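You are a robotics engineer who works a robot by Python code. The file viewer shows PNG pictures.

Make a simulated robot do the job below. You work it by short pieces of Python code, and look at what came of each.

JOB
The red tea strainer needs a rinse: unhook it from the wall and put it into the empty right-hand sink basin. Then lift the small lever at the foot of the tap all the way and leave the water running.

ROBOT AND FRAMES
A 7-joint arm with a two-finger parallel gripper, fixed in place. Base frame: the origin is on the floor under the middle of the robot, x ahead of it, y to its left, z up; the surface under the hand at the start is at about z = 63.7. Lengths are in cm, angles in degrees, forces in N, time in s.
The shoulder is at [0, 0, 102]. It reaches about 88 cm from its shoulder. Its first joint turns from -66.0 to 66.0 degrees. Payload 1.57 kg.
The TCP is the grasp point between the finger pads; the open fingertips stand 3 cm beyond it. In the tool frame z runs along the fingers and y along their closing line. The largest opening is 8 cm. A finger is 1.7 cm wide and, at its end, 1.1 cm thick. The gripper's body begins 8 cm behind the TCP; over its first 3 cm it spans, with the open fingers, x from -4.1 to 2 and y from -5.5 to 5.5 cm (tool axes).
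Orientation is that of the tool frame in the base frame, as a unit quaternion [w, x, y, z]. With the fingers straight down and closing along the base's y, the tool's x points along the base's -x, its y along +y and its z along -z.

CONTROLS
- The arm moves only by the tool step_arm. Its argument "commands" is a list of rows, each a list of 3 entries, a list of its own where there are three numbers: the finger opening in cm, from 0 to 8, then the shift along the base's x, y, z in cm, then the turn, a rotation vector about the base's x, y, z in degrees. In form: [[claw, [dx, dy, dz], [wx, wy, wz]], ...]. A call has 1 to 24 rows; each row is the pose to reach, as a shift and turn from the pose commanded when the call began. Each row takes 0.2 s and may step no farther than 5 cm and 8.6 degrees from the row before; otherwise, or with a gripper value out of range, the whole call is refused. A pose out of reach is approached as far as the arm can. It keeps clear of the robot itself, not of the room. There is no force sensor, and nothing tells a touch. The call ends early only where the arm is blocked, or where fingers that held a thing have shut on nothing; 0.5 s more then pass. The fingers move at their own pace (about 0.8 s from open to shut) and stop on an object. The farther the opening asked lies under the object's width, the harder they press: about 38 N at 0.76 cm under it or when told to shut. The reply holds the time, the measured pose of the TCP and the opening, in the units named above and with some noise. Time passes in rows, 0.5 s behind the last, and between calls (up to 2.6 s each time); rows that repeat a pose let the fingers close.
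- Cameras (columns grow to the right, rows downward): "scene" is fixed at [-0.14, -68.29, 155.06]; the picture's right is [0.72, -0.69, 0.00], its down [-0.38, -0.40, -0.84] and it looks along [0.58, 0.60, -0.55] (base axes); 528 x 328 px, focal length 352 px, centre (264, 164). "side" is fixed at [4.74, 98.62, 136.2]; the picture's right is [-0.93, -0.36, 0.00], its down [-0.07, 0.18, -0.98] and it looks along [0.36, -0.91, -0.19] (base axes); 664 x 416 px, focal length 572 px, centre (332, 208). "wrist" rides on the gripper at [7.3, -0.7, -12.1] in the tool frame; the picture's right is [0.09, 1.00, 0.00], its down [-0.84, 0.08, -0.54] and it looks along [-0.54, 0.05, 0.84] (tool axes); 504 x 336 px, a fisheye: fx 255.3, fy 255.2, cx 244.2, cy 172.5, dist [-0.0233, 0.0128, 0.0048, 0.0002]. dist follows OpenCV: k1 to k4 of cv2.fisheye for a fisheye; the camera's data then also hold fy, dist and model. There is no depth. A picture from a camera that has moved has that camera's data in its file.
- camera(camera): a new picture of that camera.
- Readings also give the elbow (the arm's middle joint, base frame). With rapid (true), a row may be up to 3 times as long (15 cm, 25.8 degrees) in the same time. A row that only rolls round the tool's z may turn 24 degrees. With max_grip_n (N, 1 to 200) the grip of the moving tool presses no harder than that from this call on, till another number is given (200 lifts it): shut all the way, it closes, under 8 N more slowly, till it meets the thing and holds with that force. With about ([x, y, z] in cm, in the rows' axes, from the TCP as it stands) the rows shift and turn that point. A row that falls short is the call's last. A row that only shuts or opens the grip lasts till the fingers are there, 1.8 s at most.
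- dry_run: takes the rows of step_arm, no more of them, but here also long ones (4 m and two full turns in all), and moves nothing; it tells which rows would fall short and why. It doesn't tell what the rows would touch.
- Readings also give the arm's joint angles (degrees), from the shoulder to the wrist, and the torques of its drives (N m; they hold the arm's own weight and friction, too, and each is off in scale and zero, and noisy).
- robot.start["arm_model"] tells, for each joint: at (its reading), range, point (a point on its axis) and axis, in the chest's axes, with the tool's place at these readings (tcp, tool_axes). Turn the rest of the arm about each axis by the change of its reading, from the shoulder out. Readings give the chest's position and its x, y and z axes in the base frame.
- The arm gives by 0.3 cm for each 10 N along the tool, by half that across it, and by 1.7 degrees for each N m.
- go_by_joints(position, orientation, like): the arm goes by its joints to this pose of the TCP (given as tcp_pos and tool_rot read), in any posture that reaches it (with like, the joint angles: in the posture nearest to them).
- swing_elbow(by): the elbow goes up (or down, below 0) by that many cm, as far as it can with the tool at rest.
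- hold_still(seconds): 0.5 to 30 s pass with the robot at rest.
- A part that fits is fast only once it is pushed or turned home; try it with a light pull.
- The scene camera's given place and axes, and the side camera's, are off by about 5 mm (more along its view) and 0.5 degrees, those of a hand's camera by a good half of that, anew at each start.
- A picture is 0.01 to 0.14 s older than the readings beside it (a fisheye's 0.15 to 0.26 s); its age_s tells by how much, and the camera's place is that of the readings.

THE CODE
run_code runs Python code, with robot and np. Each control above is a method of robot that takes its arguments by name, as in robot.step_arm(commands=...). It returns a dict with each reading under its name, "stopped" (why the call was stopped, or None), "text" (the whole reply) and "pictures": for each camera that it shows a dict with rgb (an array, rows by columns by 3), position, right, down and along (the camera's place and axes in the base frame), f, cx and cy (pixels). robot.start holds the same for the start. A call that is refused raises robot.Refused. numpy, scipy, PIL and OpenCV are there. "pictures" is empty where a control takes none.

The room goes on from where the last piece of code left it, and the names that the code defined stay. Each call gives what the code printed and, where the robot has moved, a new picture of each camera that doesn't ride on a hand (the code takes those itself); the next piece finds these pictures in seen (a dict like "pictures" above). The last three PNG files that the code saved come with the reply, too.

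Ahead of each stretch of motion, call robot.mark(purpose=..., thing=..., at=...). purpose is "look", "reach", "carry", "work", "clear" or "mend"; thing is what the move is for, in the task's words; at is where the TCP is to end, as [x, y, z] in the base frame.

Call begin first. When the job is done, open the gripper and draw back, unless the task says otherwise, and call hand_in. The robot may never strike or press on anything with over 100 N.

Request:
begin()

```text
The code runs in /workdir/runs/start0.
time_s: 0.0
tcp_pos: [35.76, -0.33, 112.35]
tool_rot: [0.001, 0.001, 1.0, 0.0]
gripper_width: 8.02
joint angles: [0.5, 1.0, 10.3, 91.2, 0.0, 77.4, -0.5]
joint torques: [0.39, -5.77, -6.83, -4.39, -0.01, -0.02, -0.1]
elbow: [7.08, -0.31, 137.94]
chest position: [0.03, 0.03, 102.05]
chest axes: [[1.0, 0.0, 0.0], [0.0, 1.0, 0.0], [0.0, 0.0, 1.0]]
at 0 s; pictures: scene, side
```

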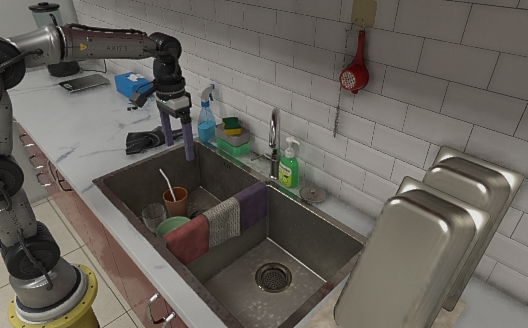

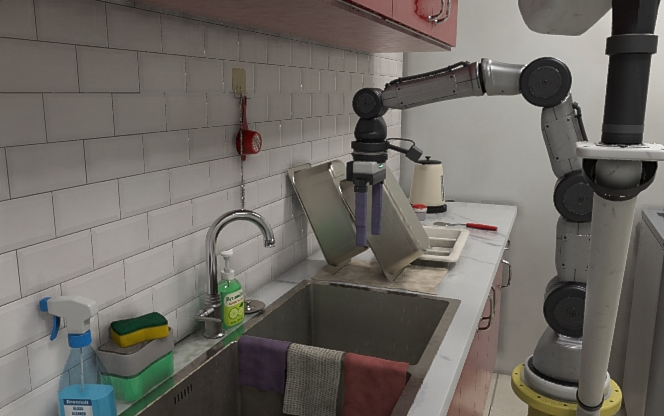

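```python
from PIL import Image
import cv2, json
print(robot.start.keys())
print(robot.start['arm_model'])
print(robot.start['text'])
P=robot.start['pictures']
for k,v in P.items():
    print(k,{a:b for a,b in v.items() if a!='rgb'})
w=robot.camera(camera='wrist')
print(w['text'])
W=w['pictures']['wrist']
print({a:b for a,b in W.items() if a!='rgb'})
def crop(p,box,s,name):
    im=Image.fromarray(p['rgb'] if isinstance(p,dict) else p).crop(box)
    im=im.resize((im.width*s,im.height*s),Image.BICUBIC); im.save(name)
crop(W,(0,0,504,336),2,'w.png')
crop(P['scene'],(0,0,528,328),3,'a.png')
crop(P['side'],(0,0,664,416),2,'b.png')
```

```text
dict_keys(['stopped', 'text', 'time_s', 'tcp_pos', 'tool_rot', 'gripper_width', 'joint angles', 'joint torques', 'elbow', 'chest position', 'chest axes', 'pictures', 'arm_model'])
{'at': [0.49, 1.01, 10.34, 91.23, 0.0, 77.42, -0.49], 'range': [[-64.0, 64.0], [-84.0, 118.0], [-26.0, 95.0], [2.0, 147.0], [-164.0, 164.0], [-115.0, 115.0], [-172.0, 172.0]], 'point': [[0.0, 0.0, -11.8], [0.0, 0.0, 0.0], [0.33, 0.0, 18.48], [6.77, -0.06, 36.03], [16.47, -0.14, 36.8], [35.74, -0.3, 32.5], [35.74, -0.3, 25.9]], 'axis': [[0.0, 0.0, -1.0], [0.0085, 1.0, 0.0], [0.0085, 1.0, 0.0], [0.0085, 1.0, 0.0], [0.976, -0.0083, -0.2178], [0.0085, 1.0, -0.0001], [0.0, -0.0001, -1.0]], 'slides': [False, False, False, False, False, False, False], 'tcp': [35.74, -0.31, 10.4], 'tool_axes': [[-1.0, -0.0001, 0.0], [-0.0001, 1.0, -0.0001], [0.0, -0.0001, -1.0]]}
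time_s: 0.0
tcp_pos: [35.76, -0.33, 112.35]
tool_rot: [0.001, 0.001, 1.0, 0.0]
gripper_width: 8.02
joint angles: [0.5, 1.0, 10.3, 91.2, 0.0, 77.4, -0.5]
joint torques: [0.39, -5.77, -6.83, -4.39, -0.01, -0.02, -0.1]
elbow: [7.08, -0.31, 137.94]
chest position: [0.03, 0.03, 102.05]
chest axes: [[1.0, 0.0, 0.0], [0.0, 1.0, 0.0], [0.0, 0.0, 1.0]]
scene {'position': array([-1.4000e-01, -6.8290e+01,  1.5506e+02]), 'right': array([ 0.72 , -0.694,  0.   ]), 'down': array([-0.3814, -0.3957, -0.8354]), 'along': array([ 0.5798,  0.6015, -0.5496]), 'f': 351.6, 'cx': 264.0, 'cy': 164.0, 'age_s': 0.089}
wrist {'position': array([ 28.36,  -0.87, 124.62]), 'right': array([-0.0927,  0.9957, -0.    ]), 'down': array([0.837 , 0.0779, 0.5417]), 'along': array([ 0.5393,  0.0502, -0.8406]), 'f': 255.3, 'cx': 244.2, 'cy': 172.5, 'fy': 255.2, 'dist': array([-0.0233,  0.0128,  0.0048,  0.0002]), 'model': 'fisheye', 'age_s': 0.219}
side {'position': array([  4.74,  98.62, 136.2 ]), 'right': array([-0.9318, -0.363 ,  0.    ]), 'down': array([-0.0704,  0.1808, -0.981 ]), 'along': array([ 0.3561, -0.9141, -0.1941]), 'f': 571.5, 'cx': 332.0, 'cy': 208.0, 'age_s': 0.054}
taken
{'position': array([ 28.36,  -0.87, 124.62]), 'right': array([-0.0927,  0.9957, -0.    ]), 'down': array([0.837 , 0.0779, 0.5417]), 'along': array([ 0.5393,  0.0502, -0.8406]), 'f': 255.3, 'cx': 244.2, 'cy': 172.5, 'fy': 255.2, 'dist': array([-0.0233,  0.0128,  0.0048,  0.0002]), 'model': 'fisheye', 'age_s': 0.219}
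at 0 s; pictures: w.png, a.png, b.png
```

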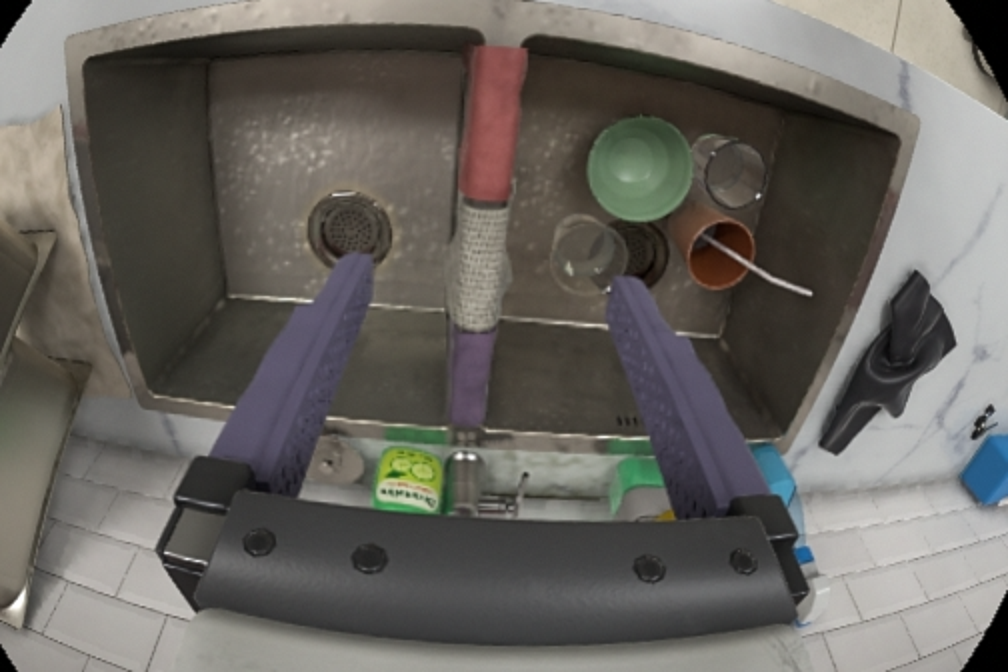

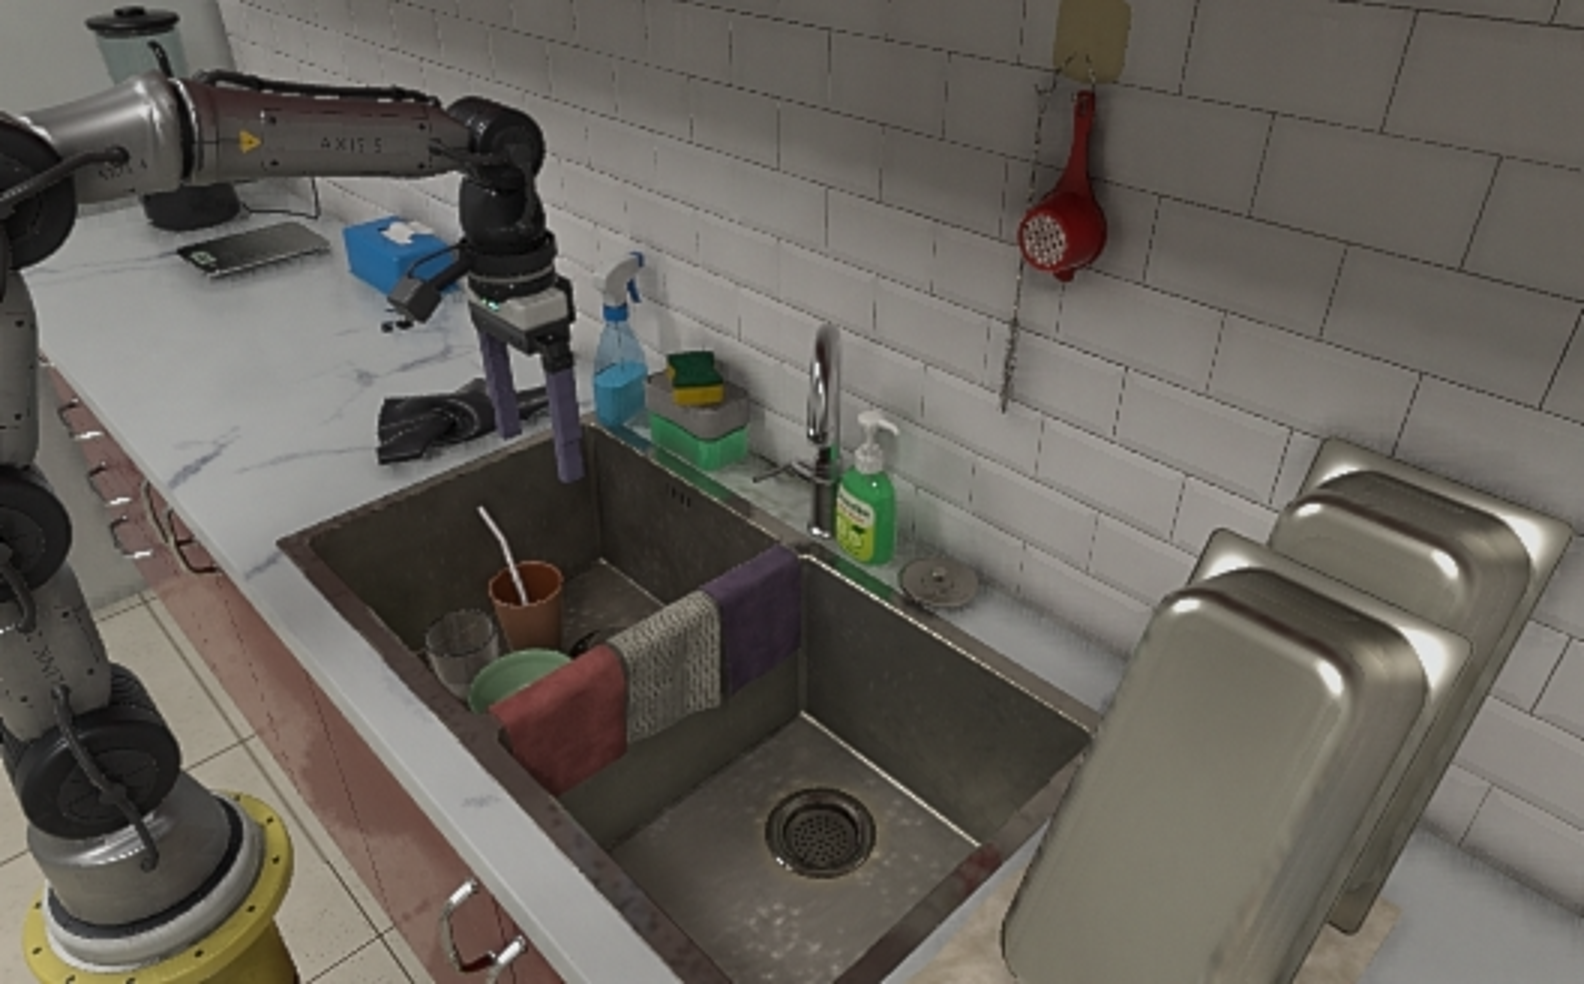

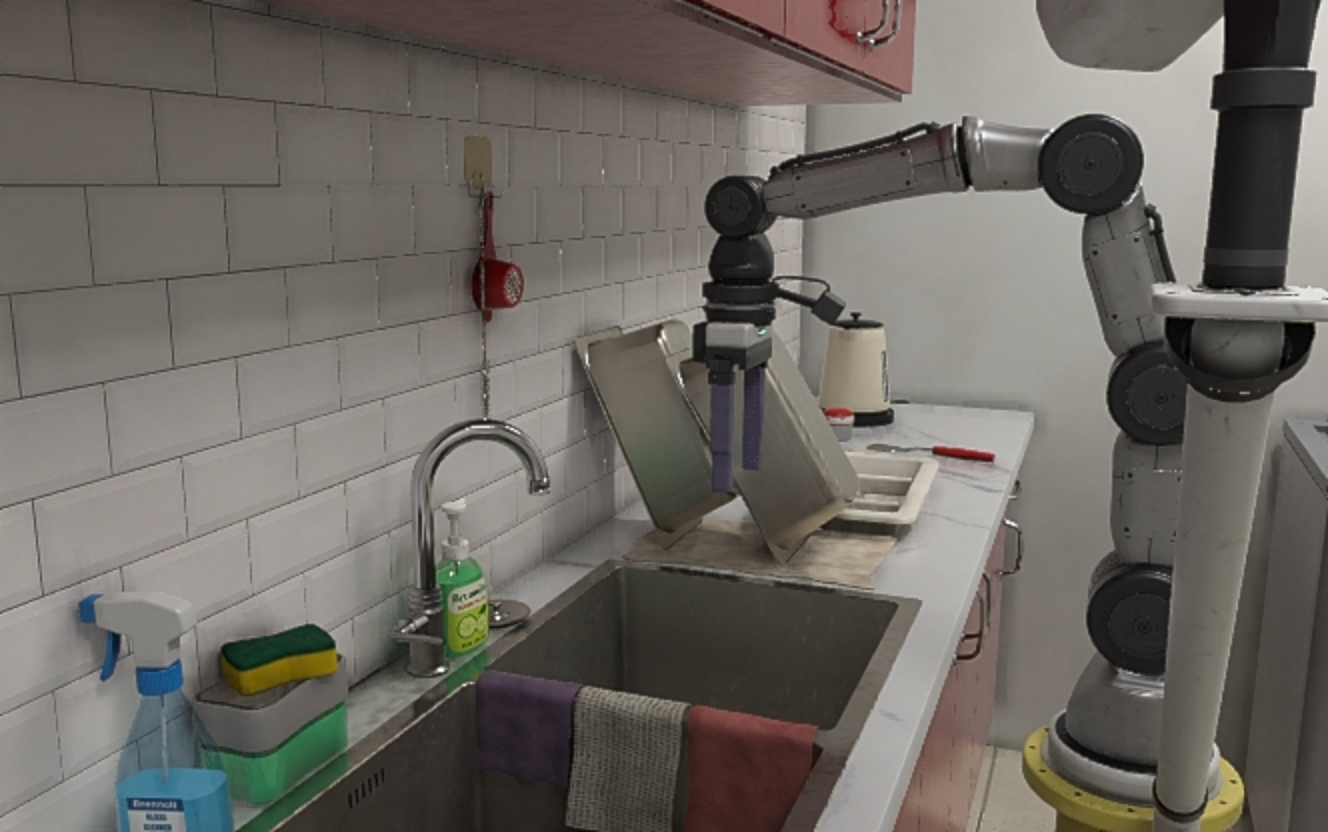

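```python
def avg(cam,n=8):
    ims=[];p=None
    for i in range(n):
        p=robot.camera(camera=cam)['pictures'][cam]; ims.append(p['rgb'].astype(float))
    p=dict(p); p['rgb']=np.clip(np.mean(ims,0)+0.5,0,255).astype(np.uint8); return p
SC=avg('scene');SD=avg('side');W0=avg('wrist')
from PIL import ImageDraw
def zoom(p,box,s,grid=10,gam=0.8):
    a=p['rgb'] if isinstance(p,dict) else p
    a=(255*(a/255.)**gam).astype(np.uint8)
    im=Image.fromarray(a).crop(box)
    im=im.resize((im.width*s,im.height*s),Image.BICUBIC)
    d=ImageDraw.Draw(im)
    if grid:
        for x in range((box[0]//grid+1)*grid,box[2],grid):
            d.line([((x-box[0])*s,0),((x-box[0])*s,8)],fill='yellow'); d.text(((x-box[0])*s+2,8),str(x),fill='yellow')
        for y in range((box[1]//grid+1)*grid,box[3],grid):
            d.line([(0,(y-box[1])*s),(8,(y-box[1])*s)],fill='yellow'); d.text((10,(y-box[1])*s-4),str(y),fill='yellow')
    return im
def hcat(ims,name):
    o=Image.new('RGB',(sum(i.width for i in ims),max(i.height for i in ims)));x=0
    for i in ims:o.paste(i,(x,0));x+=i.width
    o.save(name)
hcat([zoom(SC,(325,0,390,105),9),zoom(SD,(215,60,280,165),9)],'a.png')
hcat([zoom(SC,(240,100,310,195),10),zoom(SD,(185,260,255,355),10)],'b.png')
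zoom(W0,(200,200,290,270),10).save('w.png')
```

```text
at 0 s; pictures: a.png, b.png, w.png
```

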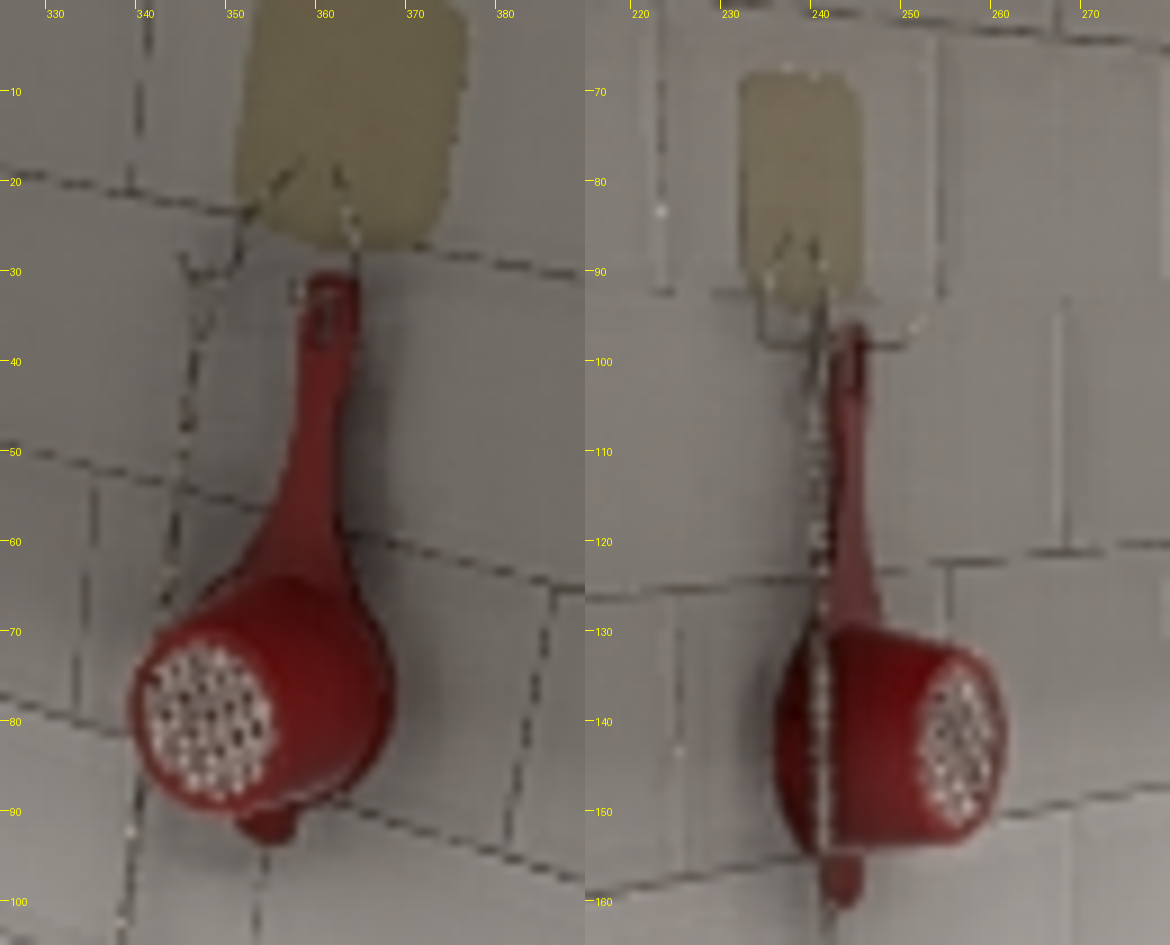

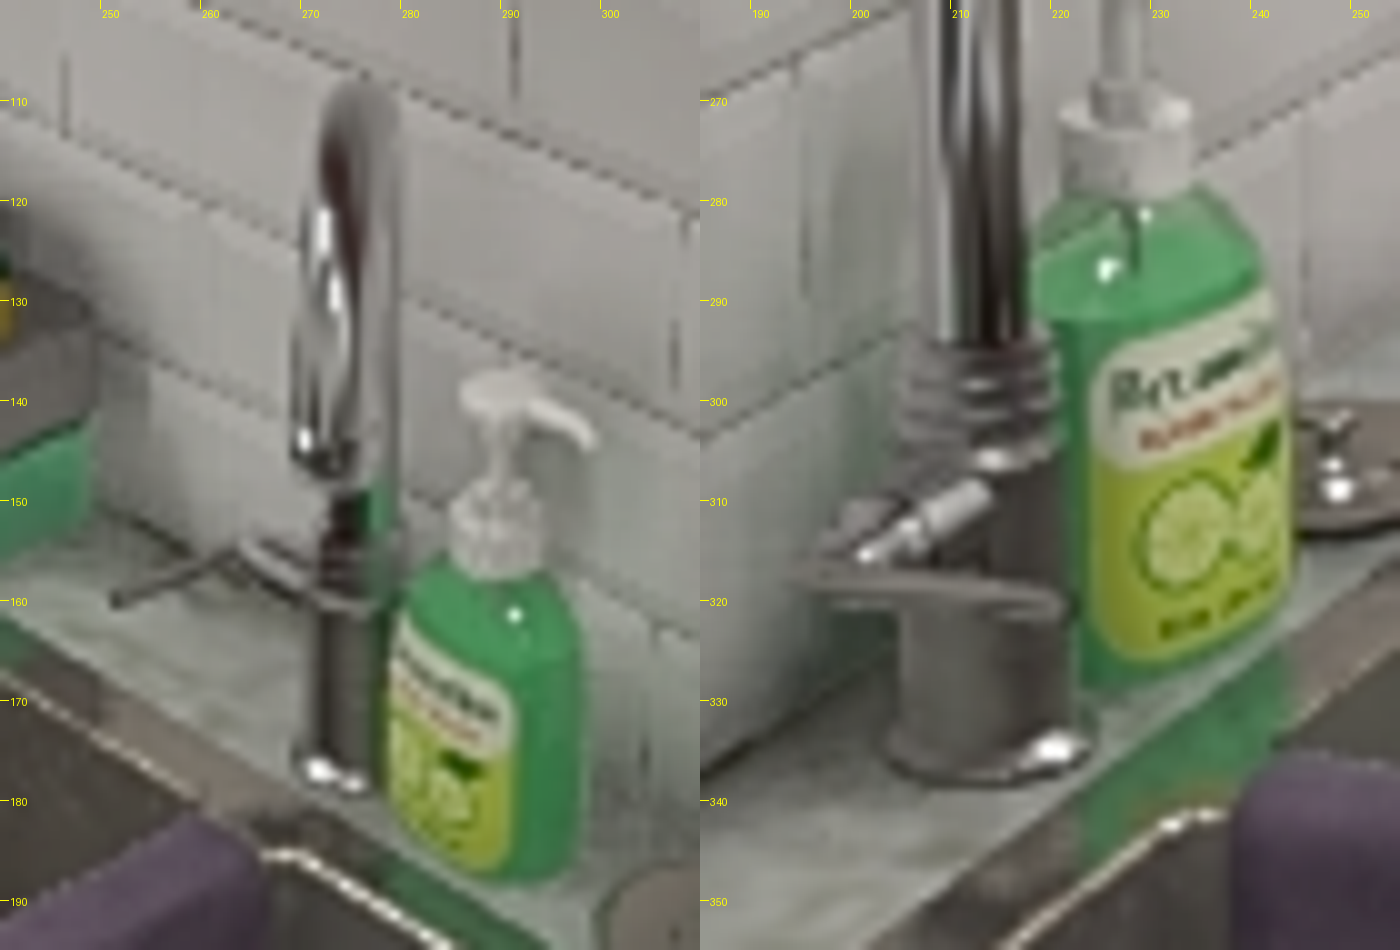

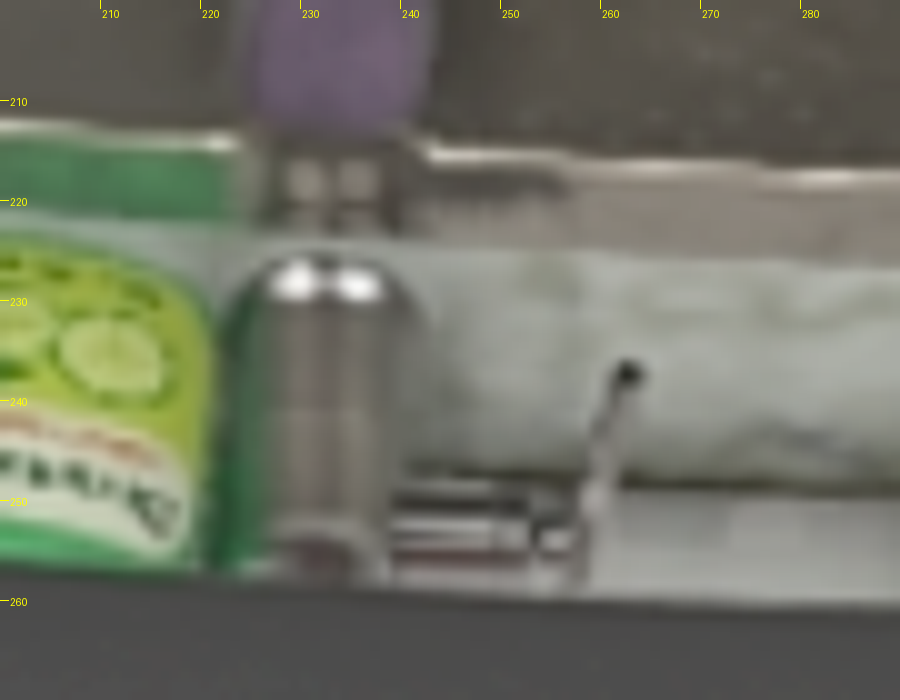

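```python
from scipy.spatial.transform import Rotation as Rot
def ray(p,u,v):
    if p.get('model')=='fisheye':
        K=np.array([[p['f'],0,p['cx']],[0,p['fy'],p['cy']],[0,0,1.]])
        x=(u-p['cx'])/p['f'];y=(v-p['cy'])/p['fy'];td=np.hypot(x,y);t=td;k=p['dist']
        for i in range(20): t=td/(1+k[0]*t**2+k[1]*t**4+k[2]*t**6+k[3]*t**8)
        s=np.sin(t)/max(td,1e-9); d=x*s*p['right']+y*s*p['down']+np.cos(t)*p['along']
    else:
        d=(u-p['cx'])/p['f']*p['right']+(v-p['cy'])/p['f']*p['down']+p['along']
    return np.array(p['position'],float),d/np.linalg.norm(d)
def proj(p,X):
    d=np.array(X,float)-p['position'];x=d@p['right'];y=d@p['down'];z=d@p['along']
    if p.get('model')=='fisheye':
        r=np.hypot(x,y);t=np.arctan2(r,z);k=p['dist'];td=t*(1+k[0]*t**2+k[1]*t**4+k[2]*t**6+k[3]*t**8)
        return np.stack([p['cx']+p['f']*td*x/r,p['cy']+p['fy']*td*y/r],-1)
    return np.stack([p['cx']+p['f']*x/z,p['cy']+p['f']*y/z],-1)
def tri(*obs):
    A=np.zeros((3,3));b=np.zeros(3);rs=[]
    for p,u,v in obs:
        o,d=ray(p,u,v);M=np.eye(3)-np.outer(d,d);A+=M;b+=M@o;rs.append((o,M))
    X=np.linalg.solve(A,b)
    return X.round(2),[round(float(np.linalg.norm(M@(X-o))),2) for o,M in rs]
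def onplane(p,u,v,ax,val):
    o,d=ray(p,u,v);return (o+d*(val-o[ax])/d[ax]).round(2)
pts={'mesh':[(SC,348.2,80),(SD,256.6,142.6)],
'tab':[(SC,354.8,93.6),(SD,243.6,160.8)],
'top':[(SC,362,30.2),(SD,244.7,95.6)],
'hooktipR':[(SC,358,31.5),(SD,252.6,95.3)],
'hookrootR':[(SC,362.3,18),(SD,240.3,86)],
'hookrootL':[(SC,358.6,17.5),(SD,237.8,85.8)],
'hookcornerL':[(SC,351.2,29.8),(SD,234.7,98.2)],
'brushend':[(SC,334.7,137),(SD,243.5,210)],
'levertip':[(SC,251.3,160.2),(SD,221.5,320.5),(W0,262.8,237.2)],
'levertip2':[(SC,251.3,160.2),(SD,221.5,320.5)],
'leverroot':[(SC,264,155.5),(SD,199,318),(W0,258,254)],
'tapbase':[(SC,274.5,176),(SD,213.8,334),(W0,232.5,233)],
'spout':[(SC,272.3,147.5),(SD,270,246)],
'spouttop':[(SC,275,113),(SD,243,210)],
'pump':[(SC,290,139),(SD,227,252)],
'sinkBR':[(SC,364,246),(SD,309,282),(W0,76,196)],
'sinkFR':[(SD,449,302),(W0,43,30)],
'drainR':[(SC,273.5,277),(W0,175,115)],
'botBL':[(SC,268,238),(W0,222,156)],
'botBR':[(SC,327,283),(W0,114,148)],
'cabcorner':[(SD,451,50),(SD,451,50.1)],
}
for k,o in pts.items():
    print(k,tri(*o))
for c in (SC,SD):
    print(proj(c,[[35.76,-0.33+4.55,109.35],[35.76,-0.33-4.55,109.35]]))
hcat([zoom(SC,(120,70,210,170),8),zoom(SD,(335,130,430,255),8)],'a.png')
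```

```text
mesh (array([ 71.68, -23.15, 125.1 ]), [0.15, 0.15])
tab (array([ 75.46, -23.25, 120.56]), [0.16, 0.16])
top (array([ 74.57, -23.2 , 136.2 ]), [0.16, 0.16])
hooktipR (array([ 72.56, -23.44, 136.27]), [0.16, 0.16])
hookrootR (array([ 75.24, -22.41, 138.53]), [0.26, 0.26])
hookrootL (array([ 75.31, -21.39, 138.53]), [0.22, 0.22])
hookcornerL (array([ 75.33, -19.83, 135.62]), [0.17, 0.17])
brushend (array([ 73.71, -20.21, 108.27]), [0.65, 0.65])
levertip (array([64.77,  5.8 , 91.5 ]), [0.54, 0.21, 0.68])
levertip2 (array([65.03,  5.5 , 91.7 ]), [0.15, 0.15])
leverroot (array([70.38,  5.54, 91.1 ]), [0.52, 0.23, 0.65])
tapbase (array([70.41,  0.16, 85.35]), [0.33, 0.27, 0.56])
spout (array([ 60.9 ,  -8.27, 104.19]), [0.15, 0.15])
spouttop (array([ 65.28,  -4.89, 112.38]), [0.05, 0.05])
pump (array([ 70.54,  -6.31, 102.38]), [0.16, 0.16])
sinkBR (array([ 64.99, -38.69,  85.08]), [0.38, 0.75, 0.98])
sinkFR (array([ 26.53, -36.8 ,  85.96]), [0.08, 0.08])
drainR (array([ 52.58, -17.06,  63.06]), [0.78, 0.78])
botBL (array([63.42, -3.89, 63.37]), [0.51, 0.51])
botBR (array([ 59.42, -32.96,  69.34]), [0.11, 0.11])
cabcorner (array([  4.74,  98.62, 136.2 ]), [0.0, 0.0])
[[167.909947   147.51642439]
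 [188.06418804 161.5015151 ]]
[[361.88643671 247.50400654]
 [376.67198141 236.05892103]]
at 0 s; pictures: a.png
```

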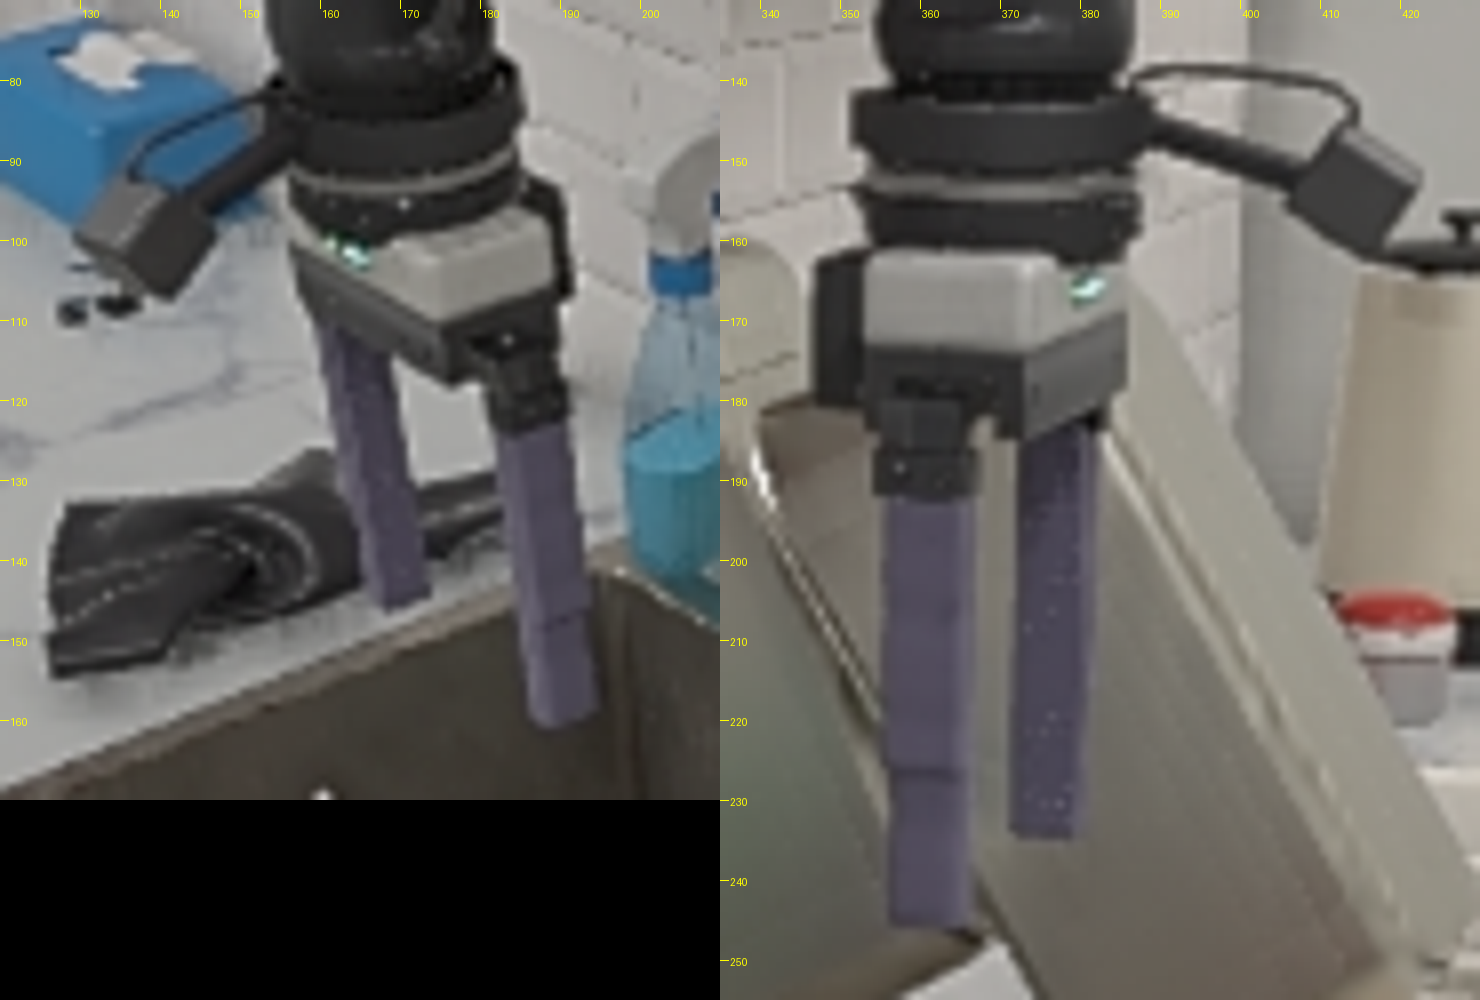

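```python
print('floor',[onplane(W0,u,v,2,63.7) for u,v in [(105,30),(114,148),(222,156),(175,115),(153,115),(196,115)]])
print('floor sc',[onplane(SC,u,v,2,63.7) for u,v in [(268,238),(273.5,277),(327,283),(205,283)]])
print('rim',[onplane(W0,u,v,2,85.3) for u,v in [(43,30),(76,196),(223,214),(240,17)]])
c=onplane(SD,370,52,0,76);print('cab',c,onplane(SD,451,50,2,c[2]),onplane(SD,335,0,2,c[2]),onplane(SD,135,0,0,76))
# brush line: intersect planes
def plane(p,a,b):
    o,d1=ray(p,*a);_,d2=ray(p,*b);n=np.cross(d1,d2);return n/np.linalg.norm(n),o
n1,o1=plane(SC,(346.6,38),(338.6,102));
for v in (105,140,200):
    o,d=ray(SD,240.7+(v-105)*0.024,v);print('brush',o+d*((o1-o)@n1)/(d@n1))
def q2R(q): return Rot.from_quat([q[1],q[2],q[3],q[0]])
def R2q(R): q=R.as_quat();return [q[3],q[0],q[1],q[2]]
def axes(x=None,y=None,z=None):
    if x is None:x=np.cross(y,z)
    if y is None:y=np.cross(z,x)
    return Rot.from_matrix(np.array([x,y,z],float).T)
cmd={'p':np.array([35.76,-0.31,112.4]),'R':axes(x=[-1,0,0],z=[0,0,-1]),'g':8.0}
def rows_of(poses):
    return [[float(g),[float(a) for a in (np.array(p)-cmd['p'])],[float(a) for a in (R*cmd['R'].inv()).as_rotvec(degrees=True)]] for g,p,R in poses]
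def ease(n,a=0.25):
    t=np.linspace(0,1,2001);v=np.minimum(1,np.minimum(t,1-t)/a);s=np.cumsum(v);s=(s-s[0])/(s[-1]-s[0])
    return np.interp(np.arange(1,n+1)/n,t,s)
def slerp(R0,R1,s): return Rot.from_rotvec((R1*R0.inv()).as_rotvec()*s)*R0
def line(p,R,g,n,a=0.25):
    return [(cmd['g']+(g-cmd['g'])*s,cmd['p']+(np.array(p)-cmd['p'])*s,slerp(cmd['R'],R,s)) for s in ease(n,a)]
def steps(poses):
    pp=[cmd['p']]+[np.array(p) for g,p,R in poses];RR=[cmd['R']]+[R for g,p,R in poses]
    return max(np.linalg.norm(b-a) for a,b in zip(pp,pp[1:])),max(np.degrees((b*a.inv()).magnitude()) for a,b in zip(RR,RR[1:]))
def run(poses,**kw):
    r=robot.step_arm(commands=rows_of(poses),**kw)
    print(r['text'])
    g,p,R=poses[-1];cmd.update(p=np.array(p,float),R=R,g=g)
    return r
Rg=axes(x=[0,1,0],z=[1,0,0])
ps=line([62,-23.2,124.8],Rg,8,22)
print(steps(ps))
d=robot.dry_run(commands=rows_of(ps));print(d)
d=robot.dry_run(commands=rows_of(ps+[(8,[71.5,-23.2,124.8],Rg),(8,[65,-23.2,126],Rg)]));print(d['text'])
```

```text
floor [array([ 28.53, -35.73,  63.7 ]), array([ 62.45, -36.18,  63.7 ]), array([62.66, -3.78, 63.7 ]), array([ 51.52, -16.64,  63.7 ]), array([ 51.77, -22.74,  63.7 ]), array([ 51.22, -11.07,  63.7 ])]
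floor sc [array([63.8 , -4.02, 63.7 ]), array([ 53.09, -17.41,  63.7 ]), array([ 63.49, -30.62,  63.7 ]), array([36.07, -4.19, 63.7 ])]
rim [array([ 26.57, -37.38,  85.3 ]), array([ 63.79, -37.26,  85.3 ]), array([64.19, -1.95, 85.3 ]), array([26.81, -1.63, 85.3 ])]
cab [  76.   -125.96  152.96] [  44.2  -127.35  152.96] [ 43.5   -2.37 152.96] [ 76.    11.97 152.72]
brush [ 73.75892247 -19.8712049  133.89377927]
brush [ 73.80392639 -19.84244865 125.7620908 ]
brush [ 73.88358832 -19.79154691 111.3680986 ]
(np.float64(2.240170612025474), np.float64(7.27272727272729))
{'stopped': None, 'text': 'every row is in reach', 'every row is in reach': '', 'pictures': {}}
every row is in reach
at 0 s; pictures: scene, side
```

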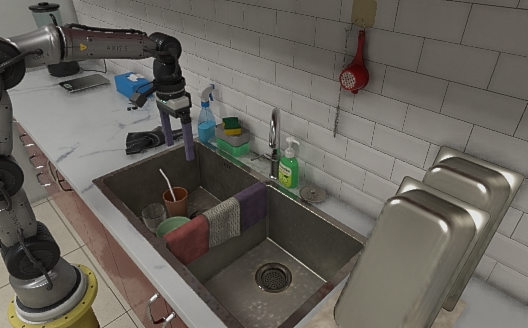

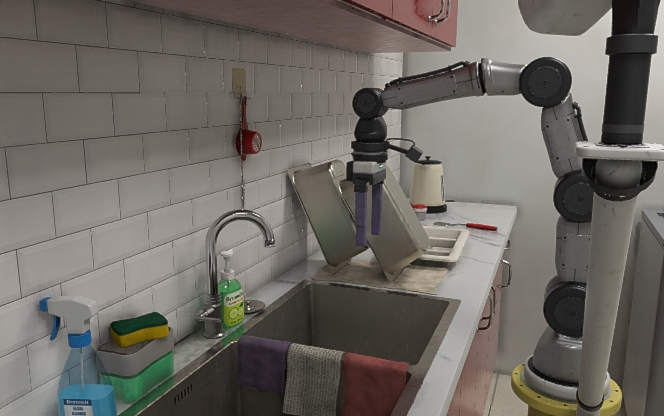

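```python
robot.mark(purpose='reach',thing='red tea strainer',at=[71.3,-23.2,124.8])
ps=line([64,-23.2,124.8],Rg,8,22)
r=run(ps)
W1=avg('wrist');SC1=avg('scene');SD1=avg('side')
print({a:b for a,b in W1.items() if a!='rgb'})
zoom(W1,(0,0,504,336),3,grid=20).save('w.png')
hcat([zoom(SC1,(280,0,390,125),7),zoom(SD1,(215,60,325,185),7)],'a.png')
```

```text
time_s: 4.9
tcp_pos: [63.86, -23.27, 124.64]
tool_rot: [0.499, 0.501, 0.502, 0.499]
gripper_width: 8.02
joint angles: [29.0, 16.3, 24.8, 68.3, 120.6, 34.2, -35.9]
joint torques: [0.49, -10.52, -9.7, -4.92, 0.36, 0.54, -0.09]
elbow: [17.09, -9.51, 131.96]
joints allow a turn about the tool's z of: [210.0, -180.0]
chest position: [0.03, 0.03, 102.05]
chest axes: [[1.0, 0.0, 0.0], [0.0, 1.0, 0.0], [0.0, 0.0, 1.0]]
{'position': array([ 51.78, -15.96, 124.  ]), 'right': array([0.0056, 0.0945, 0.9955]), 'down': array([-0.54  , -0.8375,  0.0825]), 'along': array([ 0.8416, -0.5381,  0.0464]), 'f': 255.3, 'cx': 244.2, 'cy': 172.5, 'fy': 255.2, 'dist': array([-0.0233,  0.0128,  0.0048,  0.0002]), 'model': 'fisheye', 'age_s': 0.215}
at 5 s; pictures: scene, side, w.png, a.png
```

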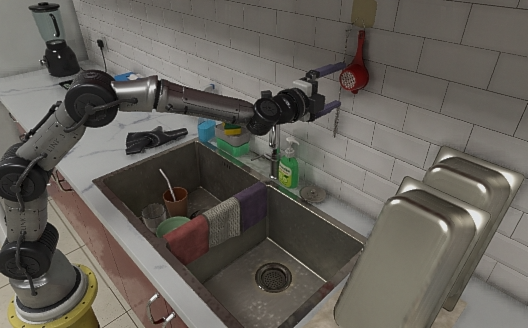

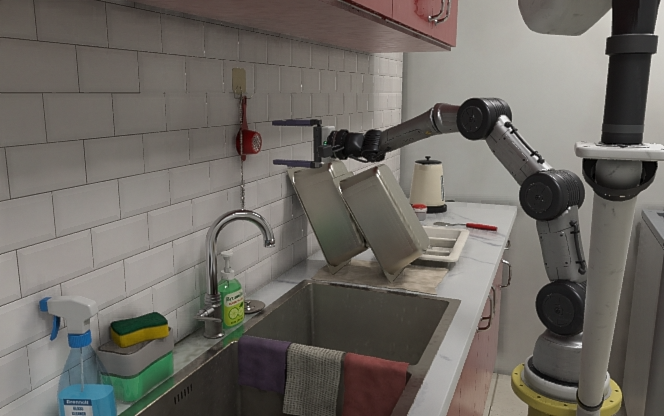

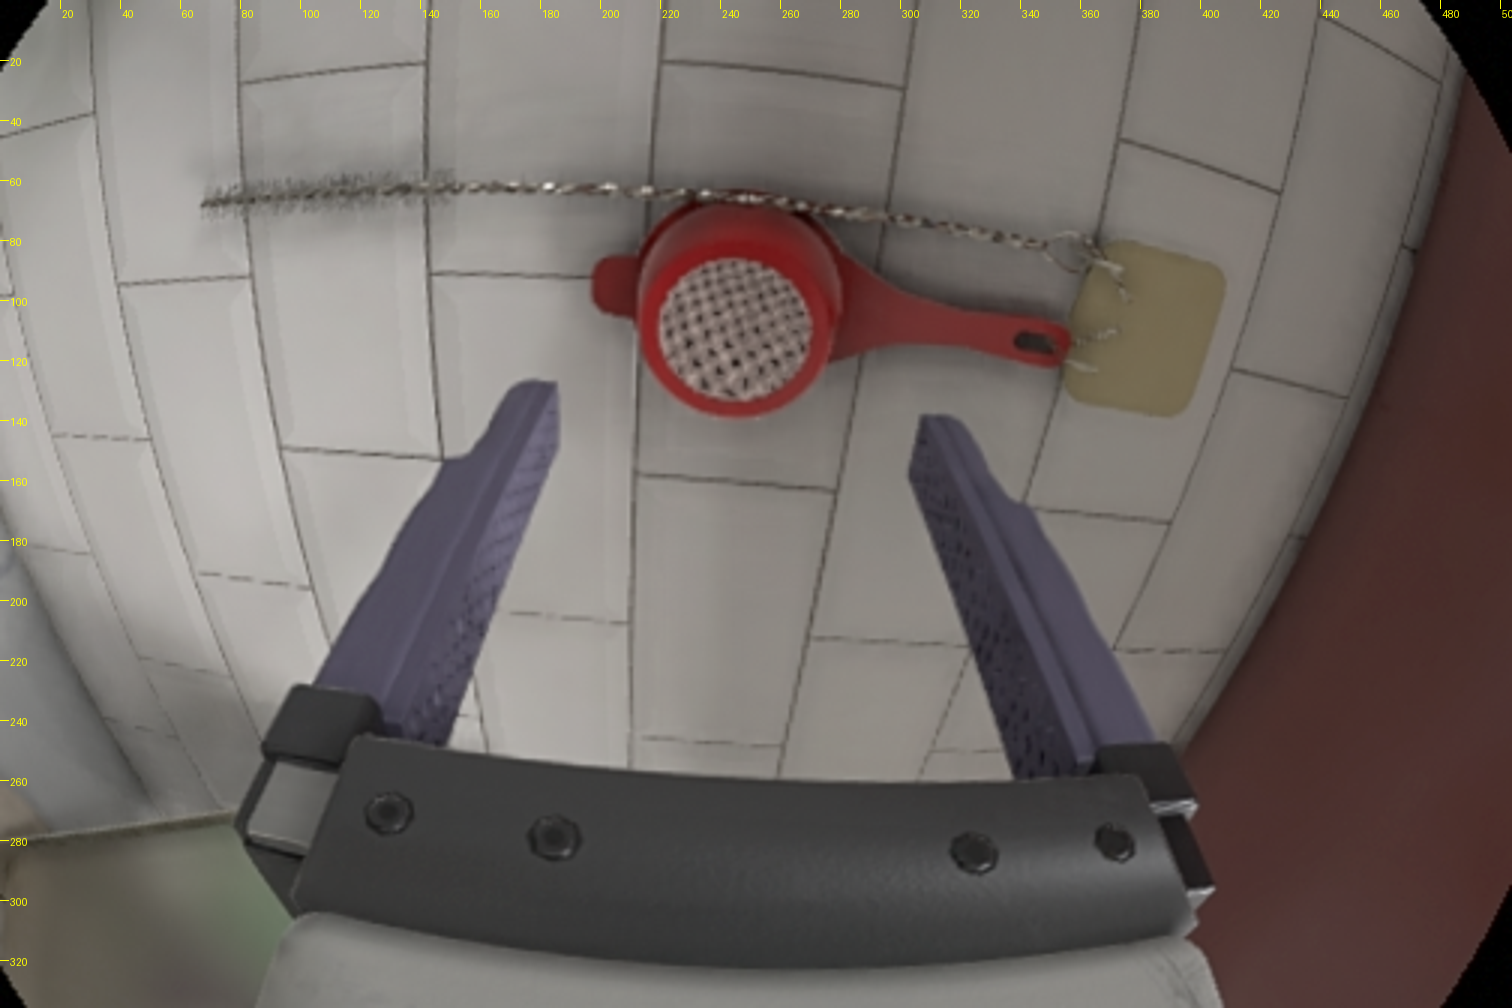

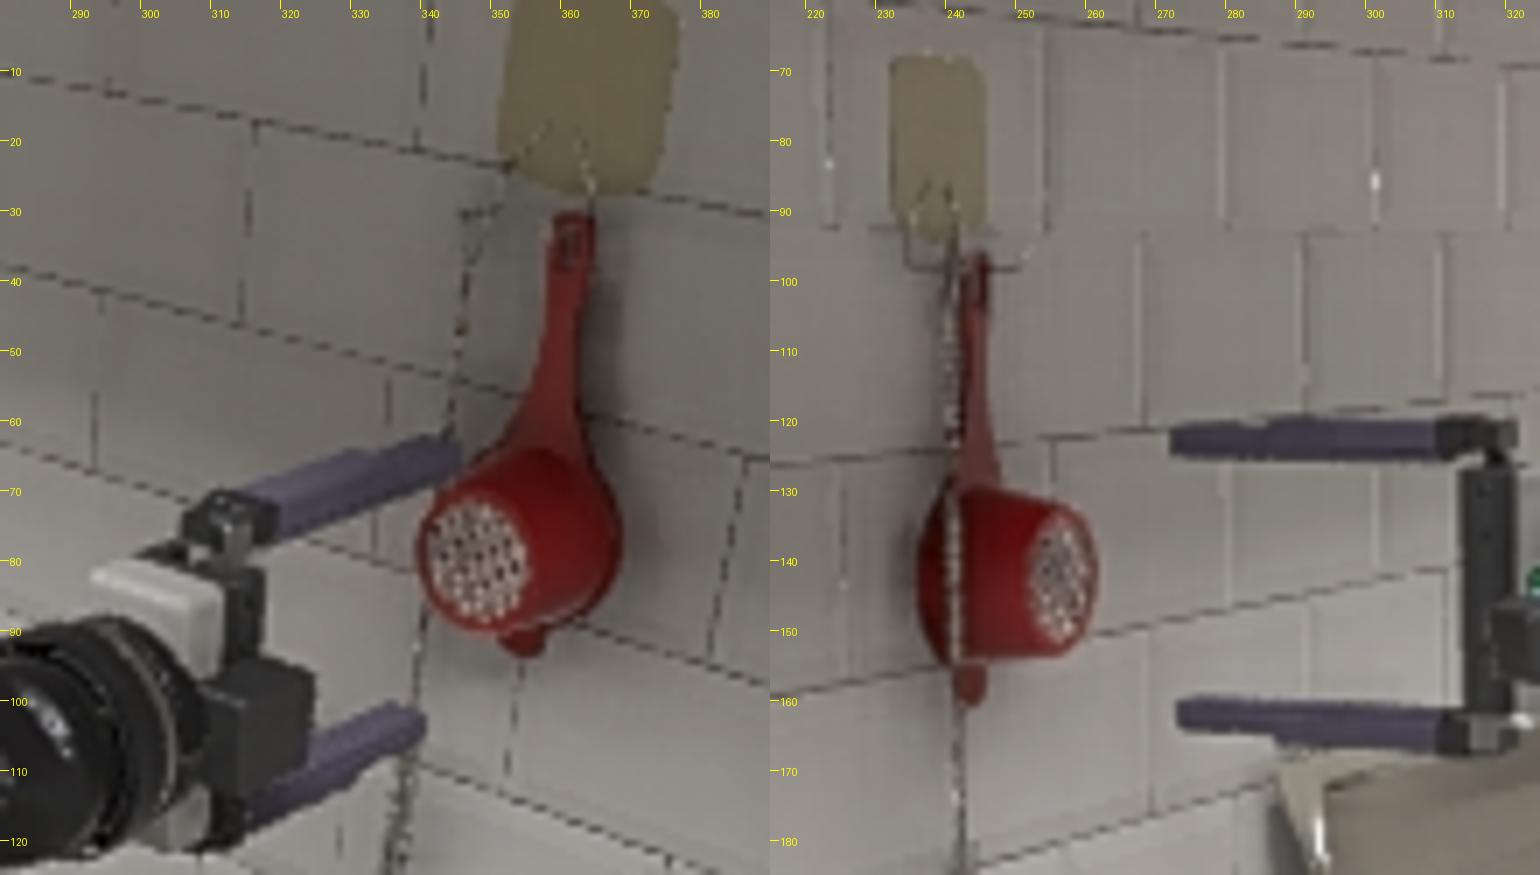

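```python
hcat([zoom(SC1,(328,55,358,115),15,5),zoom(SD1,(232,112,292,172),15,5)],'a.png')
hcat([zoom(W1,(325,95,385,135),15,5),zoom(SD1,(230,80,260,110),20,5)],'b.png')
tcp=np.array([63.86,-23.27,124.64])
for s in (1,-1):
    print('tip',proj(SC1,tcp+[3,0,4.5*s]),proj(SD1,tcp+[3,0,4.5*s]),proj(W1,[tcp+[3,.85,4*s],tcp+[3,-.85,4*s]]))
print(tri((SC1,343.7,65.2),(SD1,273,122.9)),tri((SC1,338.6,102.8),(SD1,274,161.7)))
for k,o in {'mesh':[(SC,348.2,80),(SD,256.6,142.6),(W1,245.3,109.7)],'tab':[(SC,354.8,93.6),(SD,243.6,160.8),(W1,197,94.5)],'top':[(SC,362,30.2),(SD,244.7,95.6),(W1,357,114.5)],'tip':[(SC,358,31.5),(SD,252.6,95.3),(W1,365.5,123)]}.items():
    print(k,tri(*o),tri(o[0],o[2]),tri(o[1],o[2]))
print(onplane(W1,245.3,109.7,0,71.6),onplane(W1,338,113.3,0,74.6),onplane(W1,352,114.3,0,74.6),onplane(W1,357,114.5,0,74.55),onplane(W1,365.5,123,0,72.5))
```

```text
tip [338.53791264  68.76859504] [274.23045225 125.45861586] [[306.19414751 136.91852176]
 [301.15029772 159.0889923 ]]
tip [334.20635375 105.35999114] [274.96892165 163.43642626] [[184.42432564 126.0345336 ]
 [184.7541134  149.11743774]]
(array([ 67.6 , -24.02, 129.82]), [0.14, 0.14]) (array([ 67.54, -23.94, 120.62]), [0.19, 0.19])
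mesh (array([ 71.8 , -22.91, 124.91]), [0.29, 0.28, 0.38]) (array([ 72.4 , -22.78, 124.79]), [0.17, 0.17]) (array([ 71.31, -22.53, 124.81]), [0.21, 0.21])
tab (array([ 75.53, -22.98, 120.33]), [0.37, 0.27, 0.46]) (array([ 76.27, -22.82, 120.08]), [0.27, 0.27]) (array([ 74.95, -22.55, 120.28]), [0.23, 0.23])
top (array([ 74.72, -22.91, 136.11]), [0.25, 0.31, 0.33]) (array([ 75.27, -22.77, 136.19]), [0.01, 0.01]) (array([ 74.28, -22.55, 135.89]), [0.19, 0.19])
tip (array([ 72.72, -23.08, 136.19]), [0.27, 0.35, 0.38]) (array([ 73.3 , -22.93, 136.29]), [0.08, 0.08]) (array([ 72.22, -22.63, 135.96]), [0.2, 0.2])
[ 71.6  -22.59 124.61] [ 74.6  -22.78 133.76] [ 74.6  -22.64 135.29] [ 74.55 -22.55 135.83] [ 72.5  -22.63 135.9 ]
at 5 s; pictures: a.png, b.png
```

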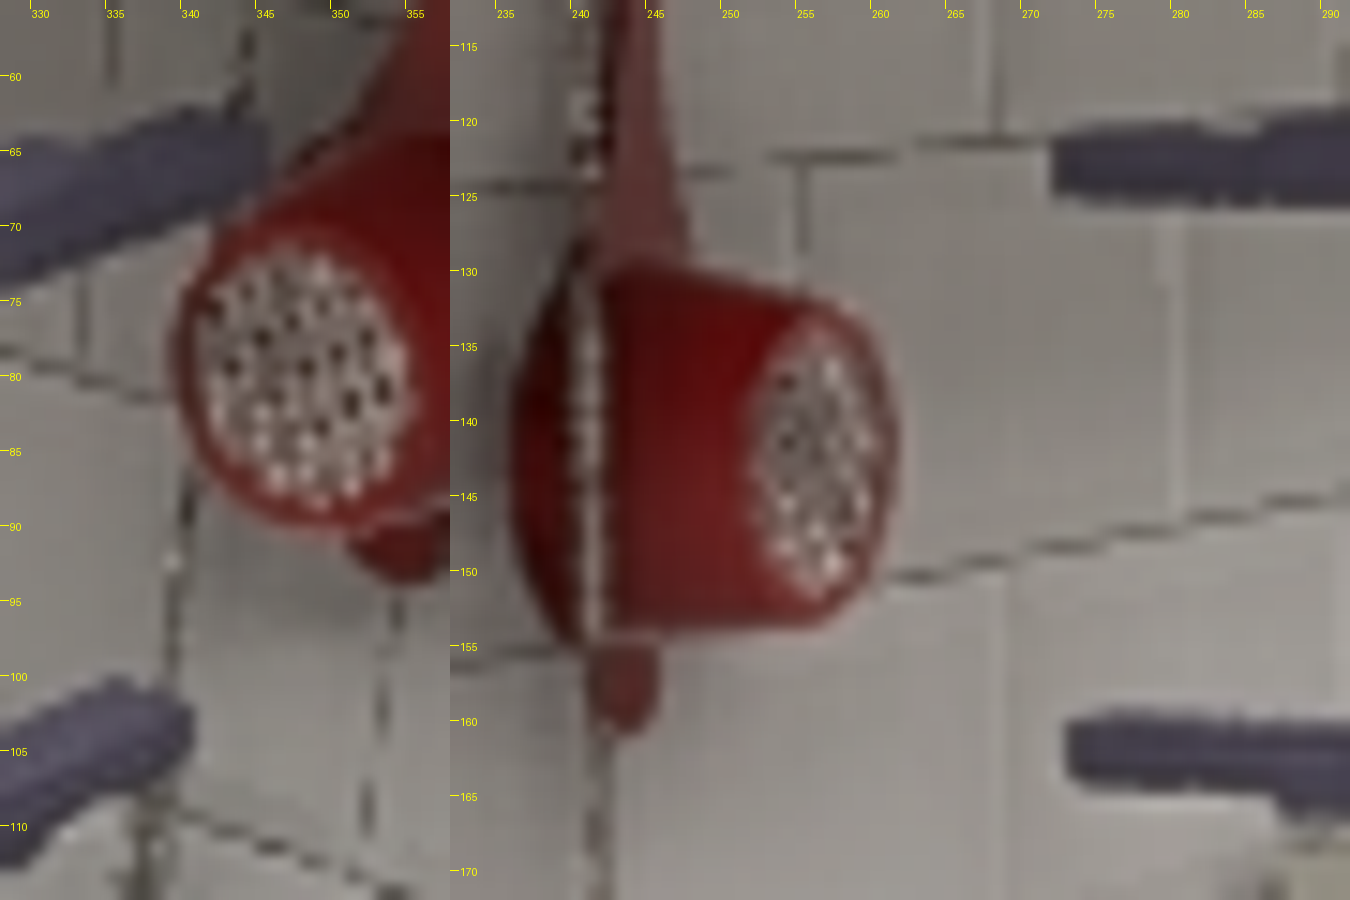

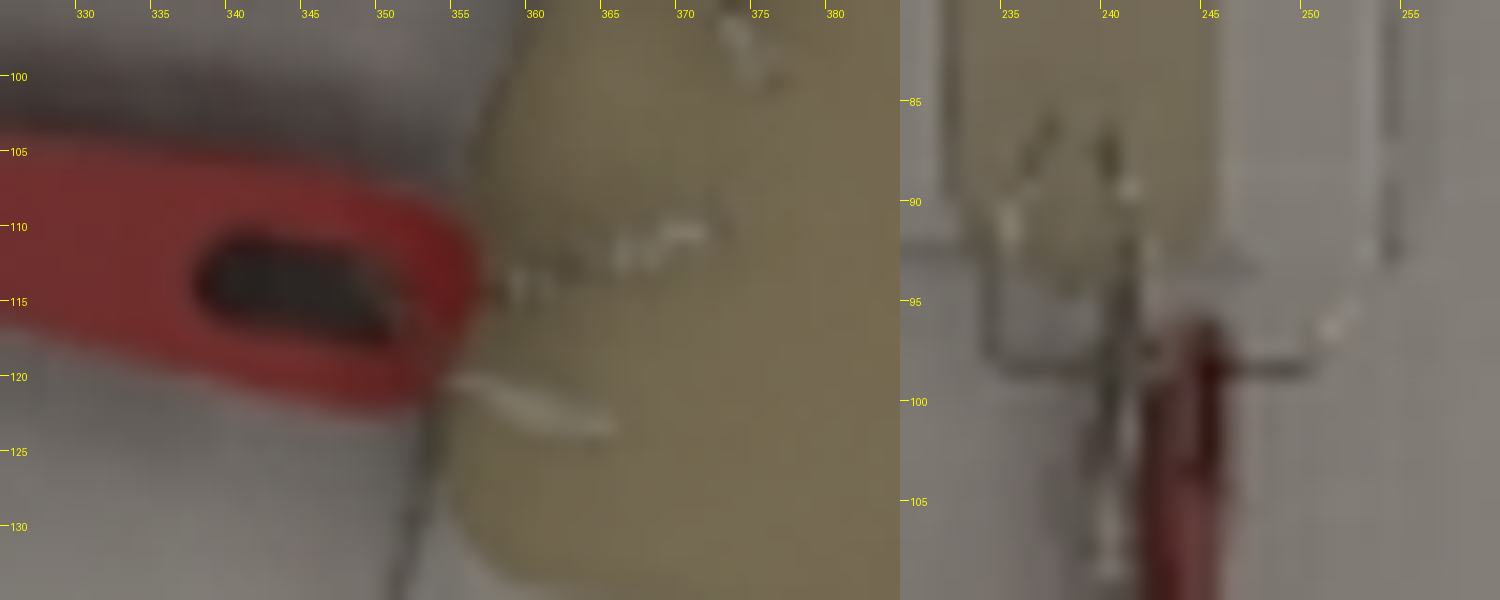

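```python
Rg2=Rot.from_rotvec([0,-3,0],degrees=True)*Rg
G=np.array([70.5,-22.38,124.7])
robot.mark(purpose='reach',thing='red tea strainer',at=G.tolist())
ps=line(G,Rg2,7.4,8,0.35)
r=run(ps+[(7.4,G,Rg2),(0,G,Rg2)],max_grip_n=16)
W2=avg('wrist');SC2=avg('scene');SD2=avg('side')
zoom(W2,(0,0,504,336),3,grid=20).save('w.png')
hcat([zoom(SC2,(300,0,390,125),8),zoom(SD2,(215,60,305,185),8)],'a.png')
```

```text
time_s: 8.4
tcp_pos: [70.46, -22.41, 124.57]
tool_rot: [0.513, 0.486, 0.486, 0.514]
gripper_width: 5.6
joint angles: [24.9, 27.9, 21.5, 55.5, 124.0, 30.6, -36.6]
joint torques: [0.26, -11.79, -10.12, -5.32, 0.31, 0.52, -0.09]
elbow: [22.58, -10.33, 128.08]
joints allow a turn about the tool's z of: [210.0, -170.0]
chest position: [0.03, 0.03, 102.05]
chest axes: [[1.0, 0.0, 0.0], [0.0, 1.0, 0.0], [0.0, 0.0, 1.0]]
at 8 s; pictures: scene, side, w.png, a.png
```

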